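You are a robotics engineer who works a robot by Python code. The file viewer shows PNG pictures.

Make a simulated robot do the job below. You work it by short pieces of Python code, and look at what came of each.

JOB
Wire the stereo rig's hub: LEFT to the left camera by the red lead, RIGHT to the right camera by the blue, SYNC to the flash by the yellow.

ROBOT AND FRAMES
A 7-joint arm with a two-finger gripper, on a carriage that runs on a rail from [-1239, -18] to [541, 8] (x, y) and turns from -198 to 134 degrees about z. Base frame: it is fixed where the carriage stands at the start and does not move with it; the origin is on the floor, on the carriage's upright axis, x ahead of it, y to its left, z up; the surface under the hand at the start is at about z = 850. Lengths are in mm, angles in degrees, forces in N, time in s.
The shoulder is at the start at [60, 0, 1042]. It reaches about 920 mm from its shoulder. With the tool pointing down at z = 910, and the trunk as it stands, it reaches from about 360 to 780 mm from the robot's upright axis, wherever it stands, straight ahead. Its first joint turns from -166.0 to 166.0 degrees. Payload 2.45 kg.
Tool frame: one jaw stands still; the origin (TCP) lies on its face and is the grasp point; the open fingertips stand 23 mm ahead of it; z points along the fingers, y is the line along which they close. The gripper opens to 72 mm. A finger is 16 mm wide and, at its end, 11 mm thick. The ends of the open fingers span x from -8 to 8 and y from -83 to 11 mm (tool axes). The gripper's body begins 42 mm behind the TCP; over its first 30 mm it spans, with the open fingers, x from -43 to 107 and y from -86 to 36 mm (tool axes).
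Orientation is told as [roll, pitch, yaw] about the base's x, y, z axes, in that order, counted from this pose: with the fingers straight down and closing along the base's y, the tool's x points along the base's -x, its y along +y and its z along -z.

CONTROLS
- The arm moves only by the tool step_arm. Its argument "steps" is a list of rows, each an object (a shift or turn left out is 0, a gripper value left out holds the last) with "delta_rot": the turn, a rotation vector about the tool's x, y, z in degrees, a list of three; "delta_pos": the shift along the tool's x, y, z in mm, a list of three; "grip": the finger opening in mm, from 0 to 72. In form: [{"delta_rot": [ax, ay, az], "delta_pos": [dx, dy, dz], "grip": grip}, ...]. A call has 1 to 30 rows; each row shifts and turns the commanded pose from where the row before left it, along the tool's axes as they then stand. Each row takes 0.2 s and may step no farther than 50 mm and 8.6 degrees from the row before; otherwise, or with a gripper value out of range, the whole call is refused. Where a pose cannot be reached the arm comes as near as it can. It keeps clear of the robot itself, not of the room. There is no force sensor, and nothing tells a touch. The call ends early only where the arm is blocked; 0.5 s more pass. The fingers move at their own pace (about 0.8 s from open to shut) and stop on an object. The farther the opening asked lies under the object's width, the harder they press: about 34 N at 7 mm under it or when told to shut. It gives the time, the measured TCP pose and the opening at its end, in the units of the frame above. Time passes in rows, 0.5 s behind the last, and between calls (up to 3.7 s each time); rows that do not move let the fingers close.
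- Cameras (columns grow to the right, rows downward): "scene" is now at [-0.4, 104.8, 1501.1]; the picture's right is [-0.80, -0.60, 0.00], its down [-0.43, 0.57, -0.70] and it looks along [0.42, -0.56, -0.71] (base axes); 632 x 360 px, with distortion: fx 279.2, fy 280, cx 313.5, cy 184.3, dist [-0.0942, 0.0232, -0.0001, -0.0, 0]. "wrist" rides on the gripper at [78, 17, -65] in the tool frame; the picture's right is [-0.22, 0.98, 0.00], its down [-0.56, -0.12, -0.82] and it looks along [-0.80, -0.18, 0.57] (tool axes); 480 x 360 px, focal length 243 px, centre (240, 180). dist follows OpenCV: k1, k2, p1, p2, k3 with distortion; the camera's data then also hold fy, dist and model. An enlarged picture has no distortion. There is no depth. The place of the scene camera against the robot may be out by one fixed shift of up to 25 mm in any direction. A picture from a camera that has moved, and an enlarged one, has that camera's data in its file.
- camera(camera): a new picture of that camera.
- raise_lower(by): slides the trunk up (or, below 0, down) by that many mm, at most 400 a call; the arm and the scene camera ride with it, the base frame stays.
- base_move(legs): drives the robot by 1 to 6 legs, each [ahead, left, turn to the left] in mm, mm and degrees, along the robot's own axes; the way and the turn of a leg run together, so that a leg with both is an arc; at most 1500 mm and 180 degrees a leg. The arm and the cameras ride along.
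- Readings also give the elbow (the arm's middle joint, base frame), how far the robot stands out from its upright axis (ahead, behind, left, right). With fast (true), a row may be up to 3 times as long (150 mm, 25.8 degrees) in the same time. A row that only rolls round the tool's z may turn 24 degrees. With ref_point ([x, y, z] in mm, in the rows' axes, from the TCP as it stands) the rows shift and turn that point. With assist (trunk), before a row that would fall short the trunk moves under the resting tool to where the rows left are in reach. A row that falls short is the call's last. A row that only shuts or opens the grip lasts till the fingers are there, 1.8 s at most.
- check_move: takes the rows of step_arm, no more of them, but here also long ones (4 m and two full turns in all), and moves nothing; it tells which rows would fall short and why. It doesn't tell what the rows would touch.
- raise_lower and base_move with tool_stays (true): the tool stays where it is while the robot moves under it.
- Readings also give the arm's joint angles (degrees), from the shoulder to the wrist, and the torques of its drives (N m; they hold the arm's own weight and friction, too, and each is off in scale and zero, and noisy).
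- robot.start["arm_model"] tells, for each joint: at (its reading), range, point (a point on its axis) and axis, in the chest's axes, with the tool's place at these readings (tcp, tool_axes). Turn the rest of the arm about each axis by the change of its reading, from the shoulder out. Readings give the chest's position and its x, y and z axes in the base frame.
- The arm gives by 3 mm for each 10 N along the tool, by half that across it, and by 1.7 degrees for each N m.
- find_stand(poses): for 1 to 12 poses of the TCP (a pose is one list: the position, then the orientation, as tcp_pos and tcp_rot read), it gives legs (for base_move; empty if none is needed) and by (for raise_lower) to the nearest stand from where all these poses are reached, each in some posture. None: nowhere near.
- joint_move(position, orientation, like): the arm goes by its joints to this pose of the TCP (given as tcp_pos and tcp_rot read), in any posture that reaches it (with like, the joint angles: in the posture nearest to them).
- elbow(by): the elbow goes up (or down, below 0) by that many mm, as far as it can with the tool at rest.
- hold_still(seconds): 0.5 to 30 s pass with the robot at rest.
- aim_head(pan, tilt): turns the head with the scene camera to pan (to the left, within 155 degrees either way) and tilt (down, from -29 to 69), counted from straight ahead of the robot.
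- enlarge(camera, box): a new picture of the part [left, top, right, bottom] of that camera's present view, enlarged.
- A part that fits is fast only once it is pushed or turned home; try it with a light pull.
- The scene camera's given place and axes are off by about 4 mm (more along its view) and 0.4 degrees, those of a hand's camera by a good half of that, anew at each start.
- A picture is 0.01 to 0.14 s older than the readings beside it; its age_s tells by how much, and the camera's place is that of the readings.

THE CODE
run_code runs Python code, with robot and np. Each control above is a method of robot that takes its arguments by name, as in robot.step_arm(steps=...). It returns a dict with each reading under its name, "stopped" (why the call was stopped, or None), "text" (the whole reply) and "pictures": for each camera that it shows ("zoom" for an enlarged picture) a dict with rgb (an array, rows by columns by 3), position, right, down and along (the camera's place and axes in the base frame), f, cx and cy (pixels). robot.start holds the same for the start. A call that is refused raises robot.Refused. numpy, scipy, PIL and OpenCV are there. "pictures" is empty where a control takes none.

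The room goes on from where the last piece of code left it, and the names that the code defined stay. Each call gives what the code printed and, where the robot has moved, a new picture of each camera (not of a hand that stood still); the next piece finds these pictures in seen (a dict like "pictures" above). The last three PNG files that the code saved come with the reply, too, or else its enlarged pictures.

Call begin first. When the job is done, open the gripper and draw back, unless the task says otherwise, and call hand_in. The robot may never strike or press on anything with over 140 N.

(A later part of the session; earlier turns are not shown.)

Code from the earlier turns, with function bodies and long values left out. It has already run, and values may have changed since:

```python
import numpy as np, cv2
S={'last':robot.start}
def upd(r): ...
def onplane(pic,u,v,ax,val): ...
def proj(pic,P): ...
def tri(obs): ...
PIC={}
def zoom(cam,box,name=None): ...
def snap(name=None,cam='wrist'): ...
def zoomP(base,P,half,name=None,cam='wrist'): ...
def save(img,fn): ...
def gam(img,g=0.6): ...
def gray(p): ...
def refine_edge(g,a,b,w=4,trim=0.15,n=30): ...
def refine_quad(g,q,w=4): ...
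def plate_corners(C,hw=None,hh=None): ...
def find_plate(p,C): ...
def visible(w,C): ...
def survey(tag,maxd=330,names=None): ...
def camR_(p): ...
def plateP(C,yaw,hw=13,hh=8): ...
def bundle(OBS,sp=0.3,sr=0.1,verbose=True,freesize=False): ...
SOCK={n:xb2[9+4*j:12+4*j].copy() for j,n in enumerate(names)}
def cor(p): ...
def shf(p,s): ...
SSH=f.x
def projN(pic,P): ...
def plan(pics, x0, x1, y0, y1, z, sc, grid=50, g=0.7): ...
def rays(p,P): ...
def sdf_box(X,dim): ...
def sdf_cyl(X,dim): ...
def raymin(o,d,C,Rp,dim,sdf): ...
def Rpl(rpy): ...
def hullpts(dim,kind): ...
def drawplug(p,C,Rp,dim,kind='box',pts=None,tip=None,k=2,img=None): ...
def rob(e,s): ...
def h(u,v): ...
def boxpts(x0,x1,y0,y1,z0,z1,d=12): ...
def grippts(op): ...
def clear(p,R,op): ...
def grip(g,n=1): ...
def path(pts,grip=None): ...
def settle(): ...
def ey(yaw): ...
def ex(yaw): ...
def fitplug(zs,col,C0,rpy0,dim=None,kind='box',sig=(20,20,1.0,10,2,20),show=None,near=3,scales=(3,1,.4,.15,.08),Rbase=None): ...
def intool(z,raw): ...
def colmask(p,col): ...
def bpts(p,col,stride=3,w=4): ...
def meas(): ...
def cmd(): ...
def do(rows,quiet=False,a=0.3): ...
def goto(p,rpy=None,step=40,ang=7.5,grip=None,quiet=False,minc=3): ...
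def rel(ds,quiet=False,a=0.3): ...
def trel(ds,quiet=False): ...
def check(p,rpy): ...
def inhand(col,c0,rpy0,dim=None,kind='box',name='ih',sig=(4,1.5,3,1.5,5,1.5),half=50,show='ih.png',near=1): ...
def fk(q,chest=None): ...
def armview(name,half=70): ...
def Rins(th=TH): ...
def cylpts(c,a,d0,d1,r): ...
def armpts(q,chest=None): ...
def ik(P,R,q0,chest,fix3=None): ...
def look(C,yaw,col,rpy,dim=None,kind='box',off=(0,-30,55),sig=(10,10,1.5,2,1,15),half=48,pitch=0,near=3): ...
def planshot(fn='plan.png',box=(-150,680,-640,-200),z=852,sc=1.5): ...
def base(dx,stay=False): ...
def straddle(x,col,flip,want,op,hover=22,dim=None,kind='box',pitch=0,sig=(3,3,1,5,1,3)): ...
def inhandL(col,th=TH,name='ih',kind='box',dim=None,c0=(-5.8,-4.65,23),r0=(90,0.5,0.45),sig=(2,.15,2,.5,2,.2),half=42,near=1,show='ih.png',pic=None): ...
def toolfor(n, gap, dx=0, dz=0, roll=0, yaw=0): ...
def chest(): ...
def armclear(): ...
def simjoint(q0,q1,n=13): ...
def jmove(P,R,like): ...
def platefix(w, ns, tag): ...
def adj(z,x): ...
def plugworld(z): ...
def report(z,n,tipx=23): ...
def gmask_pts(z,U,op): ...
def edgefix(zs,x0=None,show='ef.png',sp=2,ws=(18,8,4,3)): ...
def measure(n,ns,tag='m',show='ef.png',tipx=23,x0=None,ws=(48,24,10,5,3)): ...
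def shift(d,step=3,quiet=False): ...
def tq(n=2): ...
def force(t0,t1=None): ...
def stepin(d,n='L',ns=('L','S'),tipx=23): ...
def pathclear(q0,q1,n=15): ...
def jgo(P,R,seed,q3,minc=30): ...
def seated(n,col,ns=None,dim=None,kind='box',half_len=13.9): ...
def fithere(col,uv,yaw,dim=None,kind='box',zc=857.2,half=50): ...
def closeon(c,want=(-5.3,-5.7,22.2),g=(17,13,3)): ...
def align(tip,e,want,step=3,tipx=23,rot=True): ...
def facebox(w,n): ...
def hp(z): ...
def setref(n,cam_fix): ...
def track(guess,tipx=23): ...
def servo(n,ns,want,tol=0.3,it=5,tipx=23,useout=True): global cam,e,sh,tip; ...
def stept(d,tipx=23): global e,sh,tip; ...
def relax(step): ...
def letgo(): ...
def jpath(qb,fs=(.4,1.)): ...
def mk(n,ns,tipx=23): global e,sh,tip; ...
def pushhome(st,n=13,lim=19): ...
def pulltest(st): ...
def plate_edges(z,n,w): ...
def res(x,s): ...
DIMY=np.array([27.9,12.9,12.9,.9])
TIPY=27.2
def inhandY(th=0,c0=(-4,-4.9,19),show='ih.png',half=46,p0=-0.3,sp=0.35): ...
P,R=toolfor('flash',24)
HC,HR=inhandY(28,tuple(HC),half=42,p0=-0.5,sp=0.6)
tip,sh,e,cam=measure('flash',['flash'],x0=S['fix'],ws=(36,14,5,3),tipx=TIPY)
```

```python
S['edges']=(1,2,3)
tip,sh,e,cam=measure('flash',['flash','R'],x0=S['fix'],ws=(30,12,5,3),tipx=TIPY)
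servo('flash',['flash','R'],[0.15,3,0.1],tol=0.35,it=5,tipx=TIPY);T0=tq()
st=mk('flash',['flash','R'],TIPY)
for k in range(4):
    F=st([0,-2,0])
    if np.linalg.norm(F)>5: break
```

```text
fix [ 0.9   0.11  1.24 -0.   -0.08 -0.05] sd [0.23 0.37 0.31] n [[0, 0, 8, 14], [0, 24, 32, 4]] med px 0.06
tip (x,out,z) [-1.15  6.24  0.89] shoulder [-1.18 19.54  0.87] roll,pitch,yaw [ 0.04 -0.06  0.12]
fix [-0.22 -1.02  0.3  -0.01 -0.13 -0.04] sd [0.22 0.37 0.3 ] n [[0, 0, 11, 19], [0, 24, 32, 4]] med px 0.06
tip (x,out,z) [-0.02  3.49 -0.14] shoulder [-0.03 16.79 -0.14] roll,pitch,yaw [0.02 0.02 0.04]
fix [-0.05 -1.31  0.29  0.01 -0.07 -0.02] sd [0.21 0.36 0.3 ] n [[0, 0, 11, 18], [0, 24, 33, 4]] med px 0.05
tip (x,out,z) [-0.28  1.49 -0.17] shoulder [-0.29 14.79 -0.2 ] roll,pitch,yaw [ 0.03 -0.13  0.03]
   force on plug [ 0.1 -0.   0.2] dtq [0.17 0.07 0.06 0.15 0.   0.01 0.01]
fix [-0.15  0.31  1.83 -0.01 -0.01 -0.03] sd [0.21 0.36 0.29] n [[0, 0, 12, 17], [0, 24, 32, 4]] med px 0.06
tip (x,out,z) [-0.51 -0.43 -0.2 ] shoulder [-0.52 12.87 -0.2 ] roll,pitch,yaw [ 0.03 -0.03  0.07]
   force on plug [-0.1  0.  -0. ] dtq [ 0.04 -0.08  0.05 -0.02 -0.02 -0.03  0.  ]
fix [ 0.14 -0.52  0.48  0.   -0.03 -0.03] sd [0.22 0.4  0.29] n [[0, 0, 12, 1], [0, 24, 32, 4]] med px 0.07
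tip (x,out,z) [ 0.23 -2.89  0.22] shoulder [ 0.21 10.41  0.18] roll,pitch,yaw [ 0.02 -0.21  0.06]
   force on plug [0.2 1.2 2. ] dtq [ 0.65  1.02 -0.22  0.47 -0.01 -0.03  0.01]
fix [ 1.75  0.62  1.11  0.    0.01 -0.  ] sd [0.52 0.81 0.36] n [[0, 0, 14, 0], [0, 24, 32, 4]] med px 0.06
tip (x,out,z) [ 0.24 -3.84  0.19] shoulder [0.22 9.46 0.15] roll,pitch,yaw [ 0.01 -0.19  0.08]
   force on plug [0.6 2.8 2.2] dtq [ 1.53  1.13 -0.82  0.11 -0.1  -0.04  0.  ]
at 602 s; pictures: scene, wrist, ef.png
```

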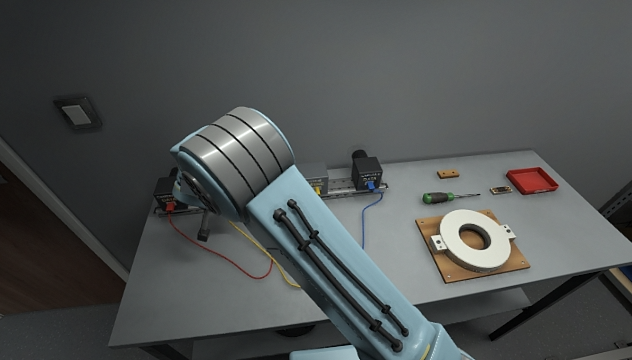

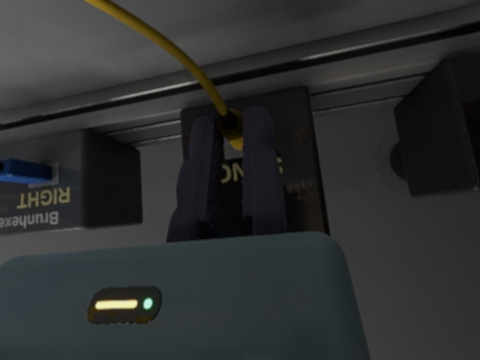

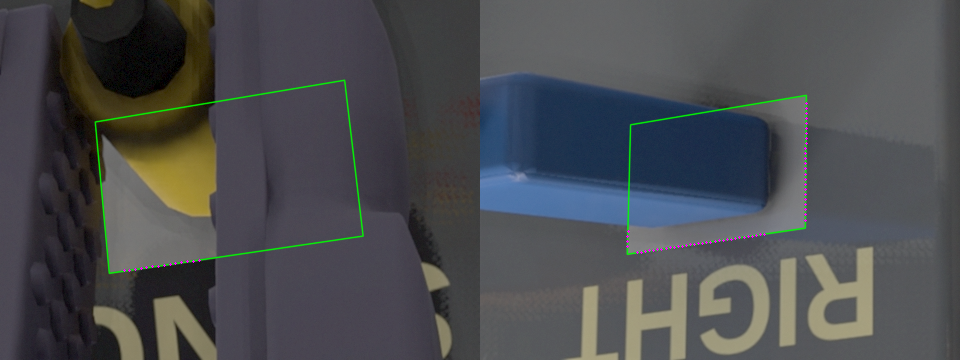

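```python
F=pushhome(st,lim=18);HC1,HR1=inhandY(28,tuple(HC),half=42,p0=-0.5,sp=0.6);print(clear(*meas(),12))
```

```text
fix [-0.29 -1.73  0.87 -0.    0.01  0.01] sd [0.52 0.8  0.36] n [[0, 0, 15, 0], [0, 23, 30, 4]] med px 0.04
tip (x,out,z) [ 0.33 -6.05  0.26] shoulder [0.3  7.25 0.27] roll,pitch,yaw [0.03 0.05 0.13]
   force on plug [1.6 2.9 0.2] dtq [ 1.92  0.   -1.59 -0.33 -0.2   0.01  0.03]
fix [-0.86 -0.84  0.71  0.    0.04  0.01] sd [0.52 0.8  0.36] n [[0, 0, 16, 0], [0, 23, 31, 4]] med px 0.04
tip (x,out,z) [ 0.58 -7.51  0.32] shoulder [0.6  5.79 0.32] roll,pitch,yaw [-0.05  0.01 -0.07]
   force on plug [-0.6  5.5  1.9] dtq [ 1.78  0.66 -1.38 -1.12 -0.26 -0.47 -0.02]
fix [-0.01 -0.53  0.06  0.01 -0.08 -0.02] sd [0.52 0.8  0.36] n [[0, 0, 15, 0], [0, 23, 31, 4]] med px 0.04
tip (x,out,z) [ 0.5  -8.55  0.29] shoulder [0.53 4.75 0.34] roll,pitch,yaw [-0.07  0.21 -0.11]
   force on plug [-1.   8.6  0.9] dtq [ 2.9  -0.32 -2.11 -2.43 -0.55 -0.84 -0.08]
fix [ 0.58 -0.37 -0.31  0.01 -0.05 -0.01] sd [0.52 0.8  0.36] n [[0, 0, 15, 0], [0, 24, 31, 4]] med px 0.05
tip (x,out,z) [ 0.29 -9.69  0.2 ] shoulder [0.32 3.61 0.27] roll,pitch,yaw [-0.12  0.3  -0.17]
   force on plug [-1.4 10.9  1. ] dtq [ 3.4  -0.51 -2.75 -3.11 -0.7  -1.13 -0.08]
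fix [ 0.12 -0.46  1.42  0.01 -0.01 -0.01] sd [0.52 0.79 0.36] n [[0, 0, 13, 0], [0, 23, 31, 4]] med px 0.06
tip (x,out,z) [  0.37 -12.96   0.21] shoulder [0.39 0.34 0.26] roll,pitch,yaw [-0.12  0.23 -0.09]
   force on plug [-1.4  8.7  0.5] dtq [ 2.66 -0.67 -2.03 -2.62 -0.58 -0.97 -0.07]
fix [ 0.02 -0.1   0.01  0.01 -0.04 -0.01] sd [0.52 0.79 0.35] n [[0, 0, 12, 0], [0, 24, 31, 4]] med px 0.05
tip (x,out,z) [  0.37 -13.72   0.15] shoulder [ 0.41 -0.42  0.22] roll,pitch,yaw [-0.16  0.3  -0.16]
   force on plug [-2.1 10.7  0.7] dtq [ 3.1  -0.76 -2.36 -3.36 -0.68 -1.24 -0.09]
fix [ 0.52  0.49 -0.34  0.01  0.08  0.02] sd [0.52 0.78 0.36] n [[0, 0, 13, 0], [0, 23, 29, 4]] med px 0.05
tip (x,out,z) [  0.49 -13.57   0.16] shoulder [ 0.5  -0.27  0.27] roll,pitch,yaw [-0.08  0.46 -0.01]
   force on plug [-0.5 14.2  0.5] dtq [ 5.37 -1.03 -4.14 -4.08 -0.94 -1.3  -0.06]
fix [ 0.77 -0.85  0.45  0.02  0.01  0.  ] sd [0.48 0.77 0.36] n [[0, 0, 12, 0], [0, 23, 30, 5]] med px 0.05
tip (x,out,z) [  0.28 -13.77  -0.17] shoulder [ 0.3  -0.47  0.01] roll,pitch,yaw [-0.06  0.74 -0.08]
   force on plug [-0.1 21.4  0.2] dtq [ 8.25 -1.82 -6.64 -6.09 -1.5  -1.93 -0.09]
fit [-6.38 -4.72 25.28 -0.   -1.25  0.4 ] sd [0.42 0.13 0.46 0.   0.38 0.18] inl 59/151
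tip in tool [-30.67  -4.53  37.52]
(9.7, 'body/flash')
at 611 s; pictures: scene, wrist, ef.png, ih.png
```

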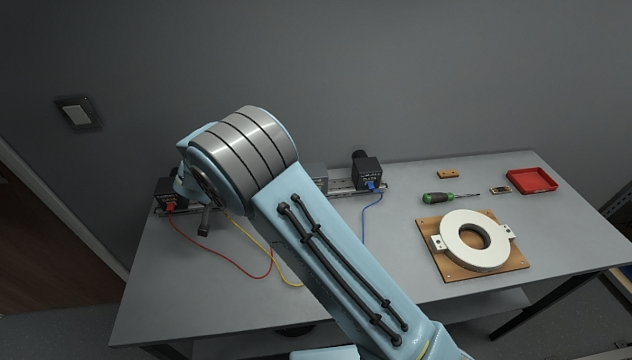

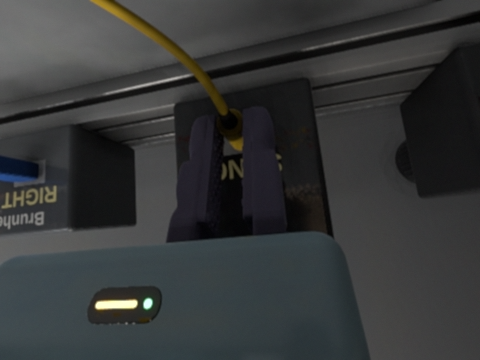

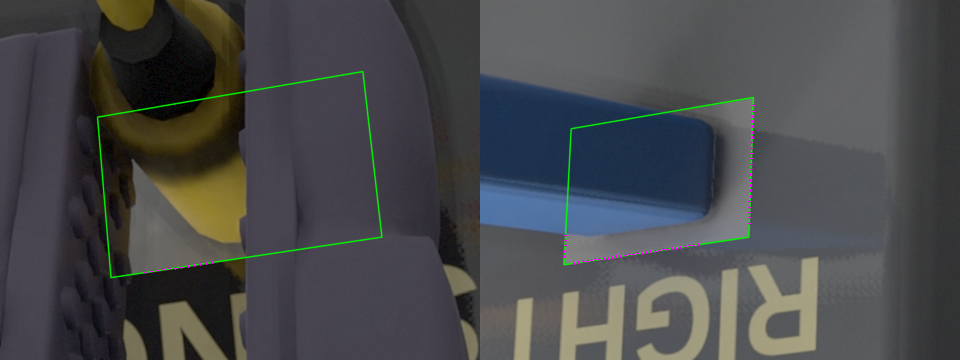

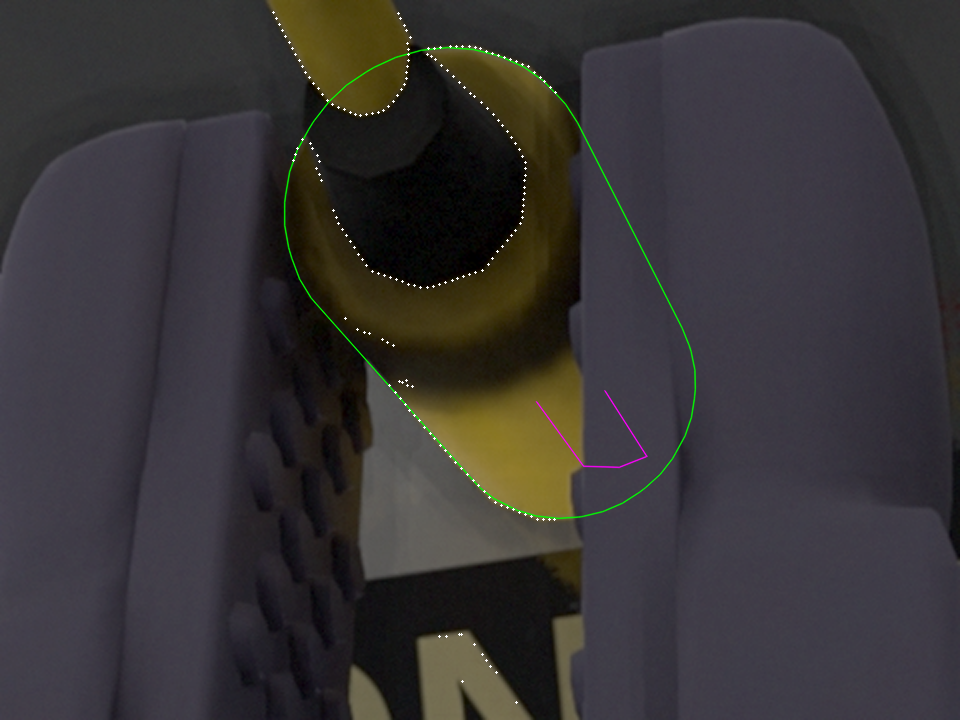

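```python
F=pulltest(st);print('relax');relax(st)
grip(22);settle();force(T0);shift([2.5,0,0],1.25,quiet=True);trel([[0,0,-5],[0,0,-10],[0,0,-15],[0,0,-20]],quiet=True);armclear()
S['edges']=(0,1,2,3)
goto([440,-510,1000],[0,0,-90],step=20,quiet=True);grip(55);goto([446,-530,960],[0,0,-90],step=15,quiet=True);settle();armclear()
xx=seated('flash','y',['flash'],DIMY,'cyl')
```

```text
fix [-0.65  0.02  1.12  0.02 -0.02 -0.01] sd [0.51 0.78 0.36] n [[0, 0, 11, 0], [0, 23, 30, 4]] med px 0.05
tip (x,out,z) [  0.35 -13.67  -0.12] shoulder [ 0.31 -0.37 -0.  ] roll,pitch,yaw [0.04 0.5  0.16]
   force on plug [ 1.9 13.5 -1.5] dtq [ 6.3  -2.11 -5.18 -3.74 -1.01 -1.03 -0.02]
fix [-0.3   0.13 -0.23  0.01 -0.03 -0.01] sd [0.51 0.78 0.35] n [[0, 0, 13, 0], [0, 23, 30, 4]] med px 0.06
tip (x,out,z) [  0.22 -13.83  -0.13] shoulder [ 0.15 -0.53 -0.12] roll,pitch,yaw [0.07 0.08 0.32]
   force on plug [ 2.4  1.2 -1.5] dtq [ 1.82 -0.8  -1.47 -0.21 -0.18  0.21  0.06]
fix [-0.27  0.15 -0.16  0.01 -0.03 -0.01] sd [0.5  0.78 0.35] n [[0, 0, 13, 0], [0, 24, 30, 4]] med px 0.05
tip (x,out,z) [  0.24 -13.82  -0.13] shoulder [ 0.16 -0.52 -0.11] roll,pitch,yaw [0.06 0.06 0.32]
   force on plug [ 2.5  0.9 -1.5] dtq [ 1.77 -0.89 -1.48  0.03 -0.18  0.2   0.05]
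fix [-0.29  0.12 -0.15  0.02 -0.03 -0.01] sd [0.5  0.78 0.35] n [[0, 0, 12, 0], [0, 24, 31, 4]] med px 0.06
tip (x,out,z) [  0.22 -13.82  -0.11] shoulder [ 0.14 -0.52 -0.12] roll,pitch,yaw [ 0.08 -0.02  0.35]
   force on plug [ 3.  -1.3 -1.5] dtq [ 1.19 -0.62 -1.01  0.8  -0.05  0.47  0.07]
fix [ 0.93 -0.08  0.27  0.01 -0.13 -0.04] sd [0.5  0.78 0.35] n [[0, 0, 13, 0], [0, 23, 30, 4]] med px 0.04
tip (x,out,z) [  0.17 -13.88  -0.12] shoulder [ 0.09 -0.58 -0.14] roll,pitch,yaw [ 0.1  -0.09  0.36]
   force on plug [ 3.3 -3.4 -1.6] dtq [ 0.53 -0.4  -0.47  1.38  0.09  0.72  0.11]
relax
fix [ 0.84 -0.03  0.2   0.01 -0.13 -0.04] sd [0.5  0.78 0.35] n [[0, 0, 13, 0], [0, 23, 30, 4]] med px 0.06
tip (x,out,z) [  0.14 -13.89  -0.12] shoulder [ 0.06 -0.59 -0.13] roll,pitch,yaw [ 0.08 -0.04  0.35]
   force on plug [ 3.2 -1.1 -1.5] dtq [ 1.55 -0.58 -1.04  0.78 -0.03  0.52  0.05]
fix [ 0.45  0.27  0.19  0.01 -0.09 -0.03] sd [0.51 0.78 0.35] n [[0, 0, 12, 0], [0, 23, 31, 4]] med px 0.04
tip (x,out,z) [  0.37 -13.66  -0.11] shoulder [ 0.34 -0.36 -0.04] roll,pitch,yaw [-0.04  0.29  0.11]
   force on plug [-0.   9.2  0.6] dtq [ 3.76 -0.52 -2.72 -2.46 -0.6  -0.78 -0.03]
fix [ 0.44  0.22  0.27  0.   -0.09 -0.03] sd [0.51 0.78 0.35] n [[0, 0, 13, 0], [0, 23, 30, 4]] med px 0.04
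tip (x,out,z) [  0.38 -13.65  -0.11] shoulder [ 0.35 -0.35 -0.05] roll,pitch,yaw [-0.03  0.24  0.12]
   force on plug [0.1 7.  0.6] dtq [ 2.79 -0.32 -2.15 -1.72 -0.46 -0.61 -0.01]
fix [ 0.21 -0.48 -0.1   0.02  0.02  0.  ] sd [0.51 0.78 0.35] n [[0, 0, 13, 0], [0, 24, 31, 4]] med px 0.05
tip (x,out,z) [  0.33 -13.69  -0.08] shoulder [ 0.28 -0.39 -0.09] roll,pitch,yaw [ 0.01 -0.04  0.22]
   force on plug [1.3 2.  0.3] dtq [ 1.43  0.14 -1.21 -0.13 -0.12  0.03  0.06]
   force on plug [ 1.7  0.8 -1.3] dtq [ 1.55 -0.78 -0.96 -0.14 -0.15  0.14  0.  ]
arm (table, rig) {'j6': (235.8, 151.9), 'fl': (168.6, 79.0), 'fore': (275.3, 207.1)} elbow [259.2, -253.2, 1331.9]
arm (table, rig) {'j6': (240.0, 112.3), 'fl': (178.2, 41.6), 'fore': (269.3, 139.1)} elbow [244.5, -320.2, 1285.2]
fix [-0.07 -0.29  0.46  0.01  0.02  0.01] sd [0.35 0.39 0.34] n [[13, 24, 17, 24]] med px 0.05
fit [ 411.57 -579.9   911.67   -0.     -0.56  -88.51] sd [0.19 0.42 0.38 3.   0.63 0.38] inl 130/179
shoulder (x,out,z) [0.12 0.12 0.5 ]
at 629 s; pictures: scene, wrist, ef.png, seat.png
```

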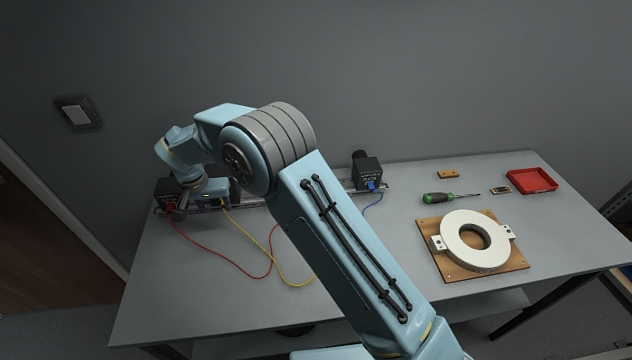

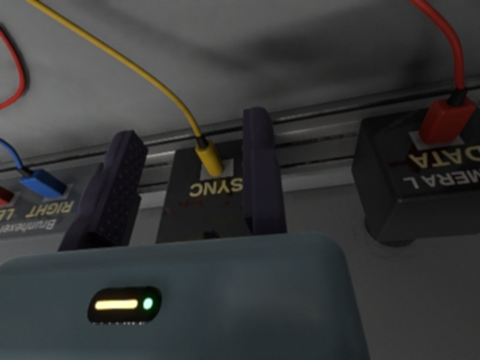

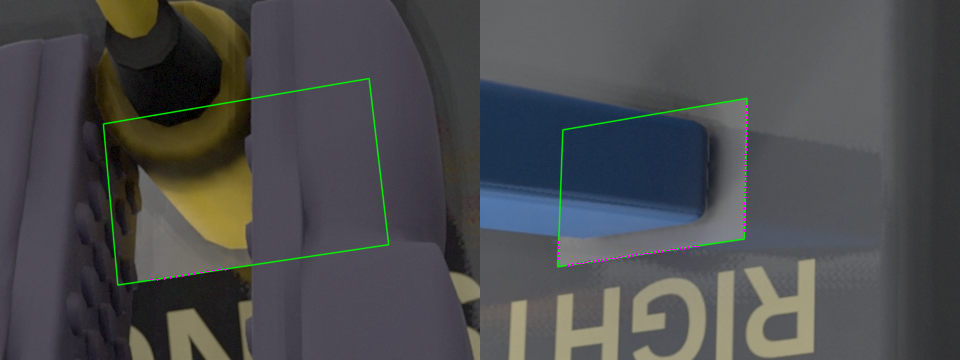

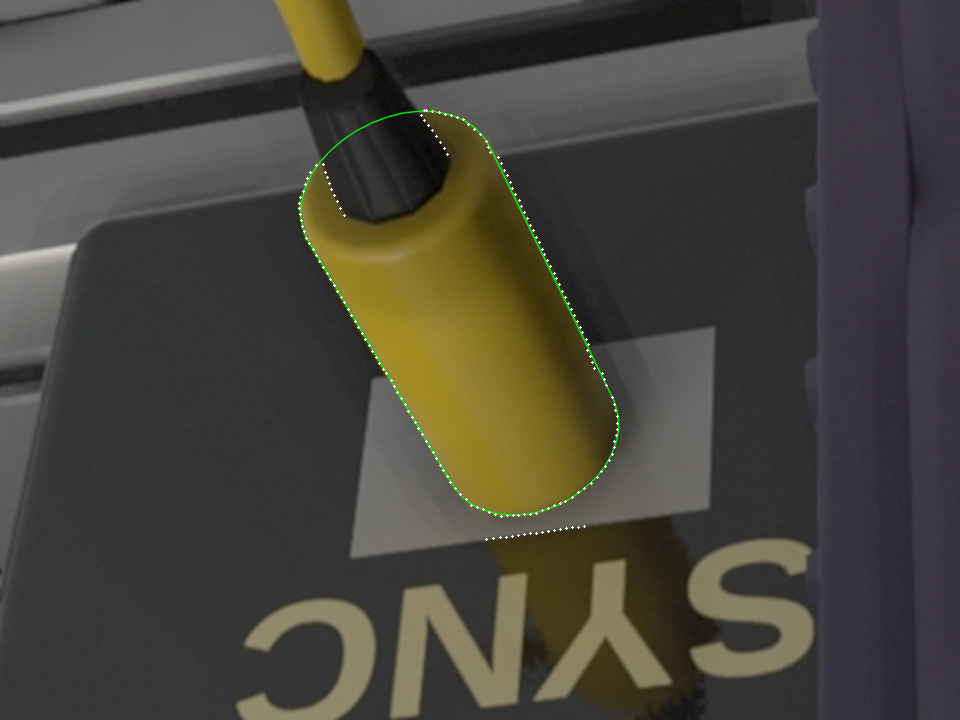

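```python
goto([440,-480,1040],[0,0,-90],quiet=True);grip(60);goto([250,-480,1050],[0,0,-90],quiet=True);base(215)
tiles=[]
for n,col,dim,kind in[('camL','r',None,'box'),('R','b',None,'box'),('L','r',None,'box'),('S','y',DIMY,'cyl'),('camR','b',None,'box')]:
    xs=SOCK[n][0]+35
    if n in('camL','R','camR'): goto([cmd()[0][0],-490,1040],[0,0,-90],quiet=True);goto([xs,-490,1040],[0,0,-90],quiet=True)
    goto([xs,SOCK[n][1]+40,965],[0,15,-90],quiet=True);settle();print(n);seated(n,col,None,dim,kind);tiles.append(gam(PIC['sv'+n]['rgb'],.6))
tiles.append(gam(PIC['svflash']['rgb'],.6))
save(np.vstack([np.hstack(tiles[:3]),np.hstack(tiles[3:])]),'all.png')
```

```text
t 633.7 pos [472.5, -473.6, 1049.8] rot [0.0, 0.0, -89.8] open 59.7 stopped None
   q [-22.0, 22.4, 7.7, 106.2, -20.0, 60.4, 13.5] tq [0.24, -16.34, 0.11, -8.81, 0.08, 0.08, 0.01]
[268.4, 4.8, -91.3] [268.1, 4.2, 1042.1]
camL
fix [ 0.16 -0.68  0.34  0.    0.    0.  ] sd [0.33 0.39 0.35] n [[7, 24, 8, 17]] med px 0.02
fit [ 561.63 -578.09  910.75   -2.69    1.65  -90.1 ] sd [0.16 0.21 0.38 0.84 0.94 0.41] inl 171/261
shoulder (x,out,z) [-0.4  -0.05 -1.11]
R
fix [-1.   -0.77  0.28  0.    0.01  0.01] sd [0.33 0.39 0.34] n [[6, 24, 13, 18]] med px 0.06
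fit [ 261.39 -582.47  910.39   -2.37    1.15  -89.99] sd [0.15 0.22 0.36 0.81 0.87 0.39] inl 173/263
shoulder (x,out,z) [-0.13 -0.27 -1.12]
L
fix [-0.26 -0.55  0.01  0.    0.    0.  ] sd [0.32 0.38 0.33] n [[7, 24, 13, 18]] med px 0.04
fit [ 201.21 -582.99  910.53   -2.47    1.74  -90.42] sd [0.16 0.23 0.38 0.82 0.87 0.4 ] inl 165/260
shoulder (x,out,z) [-0.4  -0.15 -1.21]
S
fix [ 1.19 -0.78 -0.04 -0.   -0.   -0.  ] sd [0.32 0.37 0.29] n [[14, 24, 25, 24]] med px 0.03
fit [ 141.26 -583.94  911.04    0.     -1.31  -89.01] sd [0.13 0.23 0.35 3.   1.23 0.5 ] inl 167/188
shoulder (x,out,z) [ 0.18 -0.15  0.17]
camR
fix [ 0.87 -0.41  0.27 -0.   -0.   -0.01] sd [0.33 0.39 0.34] n [[7, 24, 8, 17]] med px 0.03
fit [ -19.01 -585.86  910.7    -2.52    1.76  -90.2 ] sd [0.15 0.22 0.37 0.77 0.86 0.38] inl 179/273
shoulder (x,out,z) [-0.49 -0.08 -1.09]
at 649 s; pictures: scene, wrist, seat.png, all.png
```

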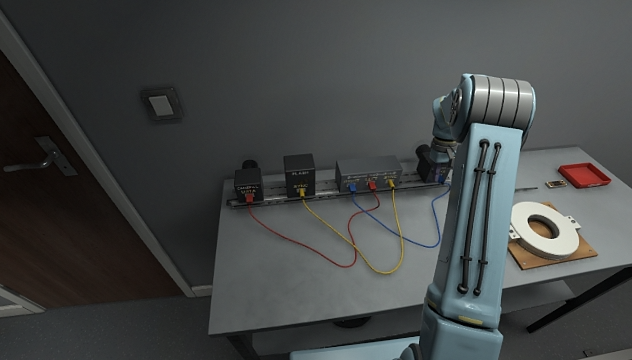

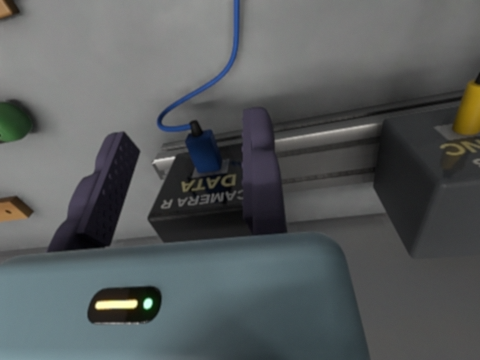

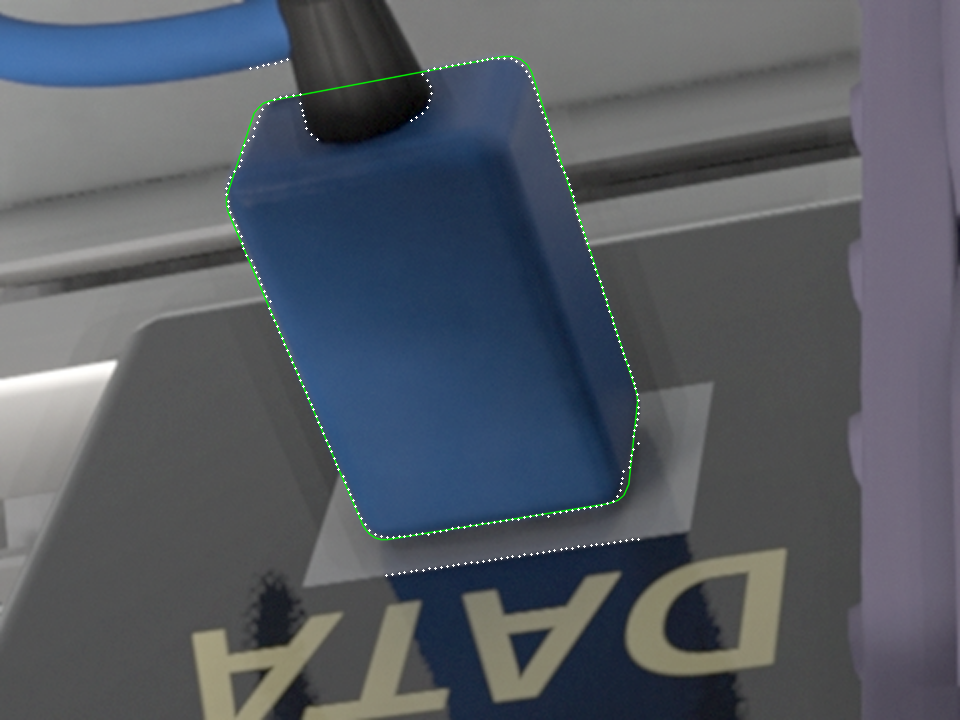

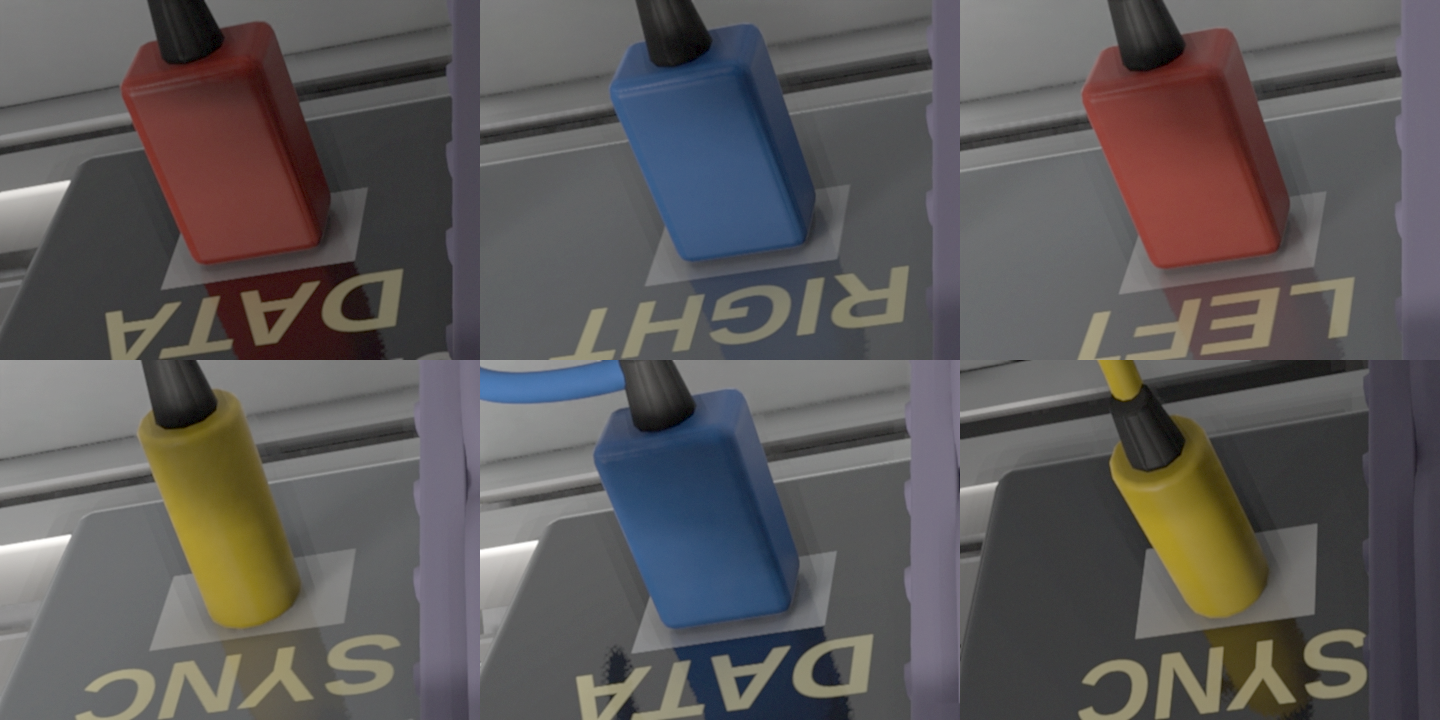

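```python
goto([16,-490,1050],[0,0,-90],quiet=True);grip(72);goto([-150,-330,1160],[0,0,-90]);armclear()
upd(robot.hold_still(seconds=3))
s=snap('fin','scene')
zoom('scene',[205,135,485,300])
a=plan(shf(PIC['s3'],SSH),-520,680,-720,-220,852,0.9,grid=100);b=plan(shf(s,SSH),-520,680,-720,-220,852,0.9,grid=100)
z=zoom('scene',[215,135,475,290]);save(cv2.resize(gam(z['rgb'],.75),None,fx=2,fy=2,interpolation=cv2.INTER_CUBIC),'final.png');save(np.vstack([a,b]),'cmp.png')
```

```text
t 653.1 pos [-147.9, -327.4, 1155.9] rot [0.1, -0.2, -90.0] open 71.8 stopped None
   q [50.8, 20.4, -6.2, 89.0, -21.7, 83.8, -83.2] tq [0.41, -16.65, -1.01, -9.77, -0.09, -0.17, 0.06]
   err [ 2.1  2.6 -4.1] [-0.1 -0.2 -0. ]
arm (table, rig) {'j6': (436.7, 311.6), 'fl': (374.8, 322.0), 'fore': (454.9, 336.1)} elbow [123.9, -161.1, 1408.9]
at 656 s; pictures: scene, wrist, final.png, cmp.png
```

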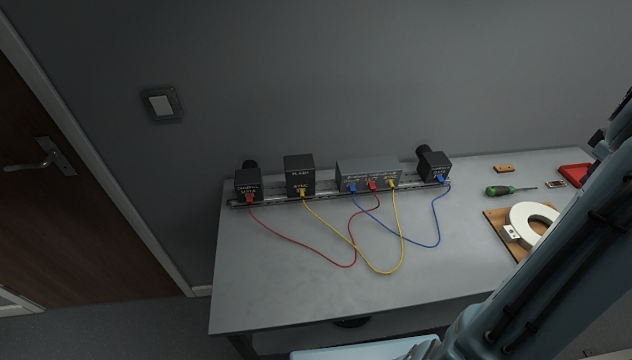

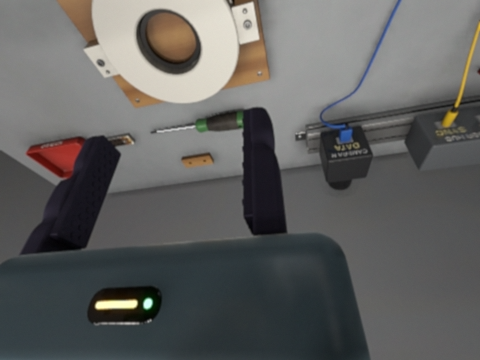

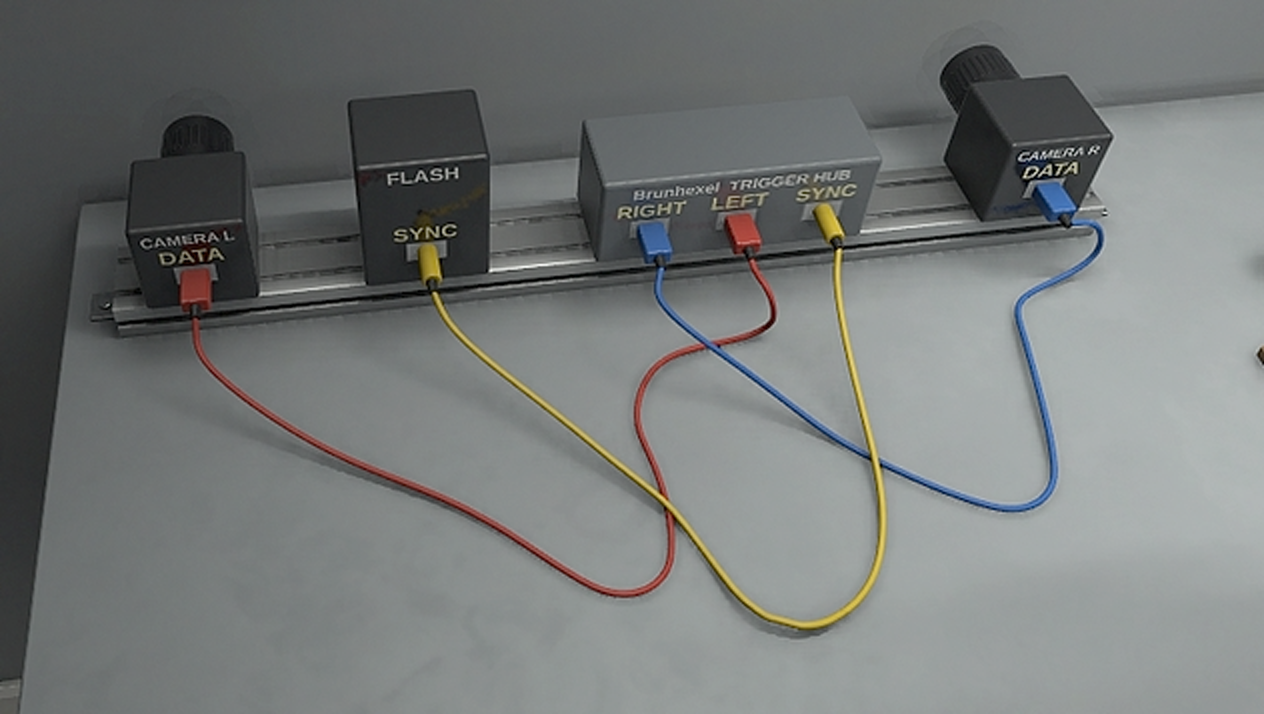

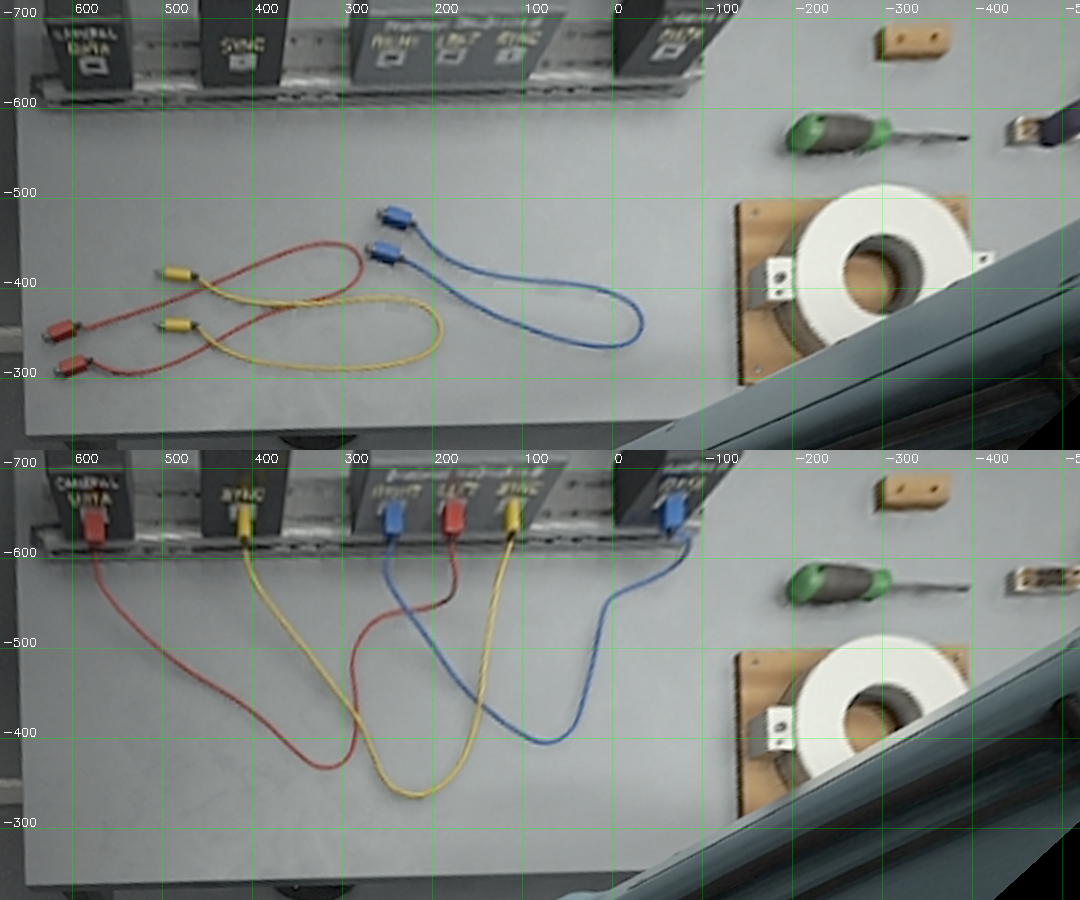

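Request:
hand_in()

```text
Handed in.
```

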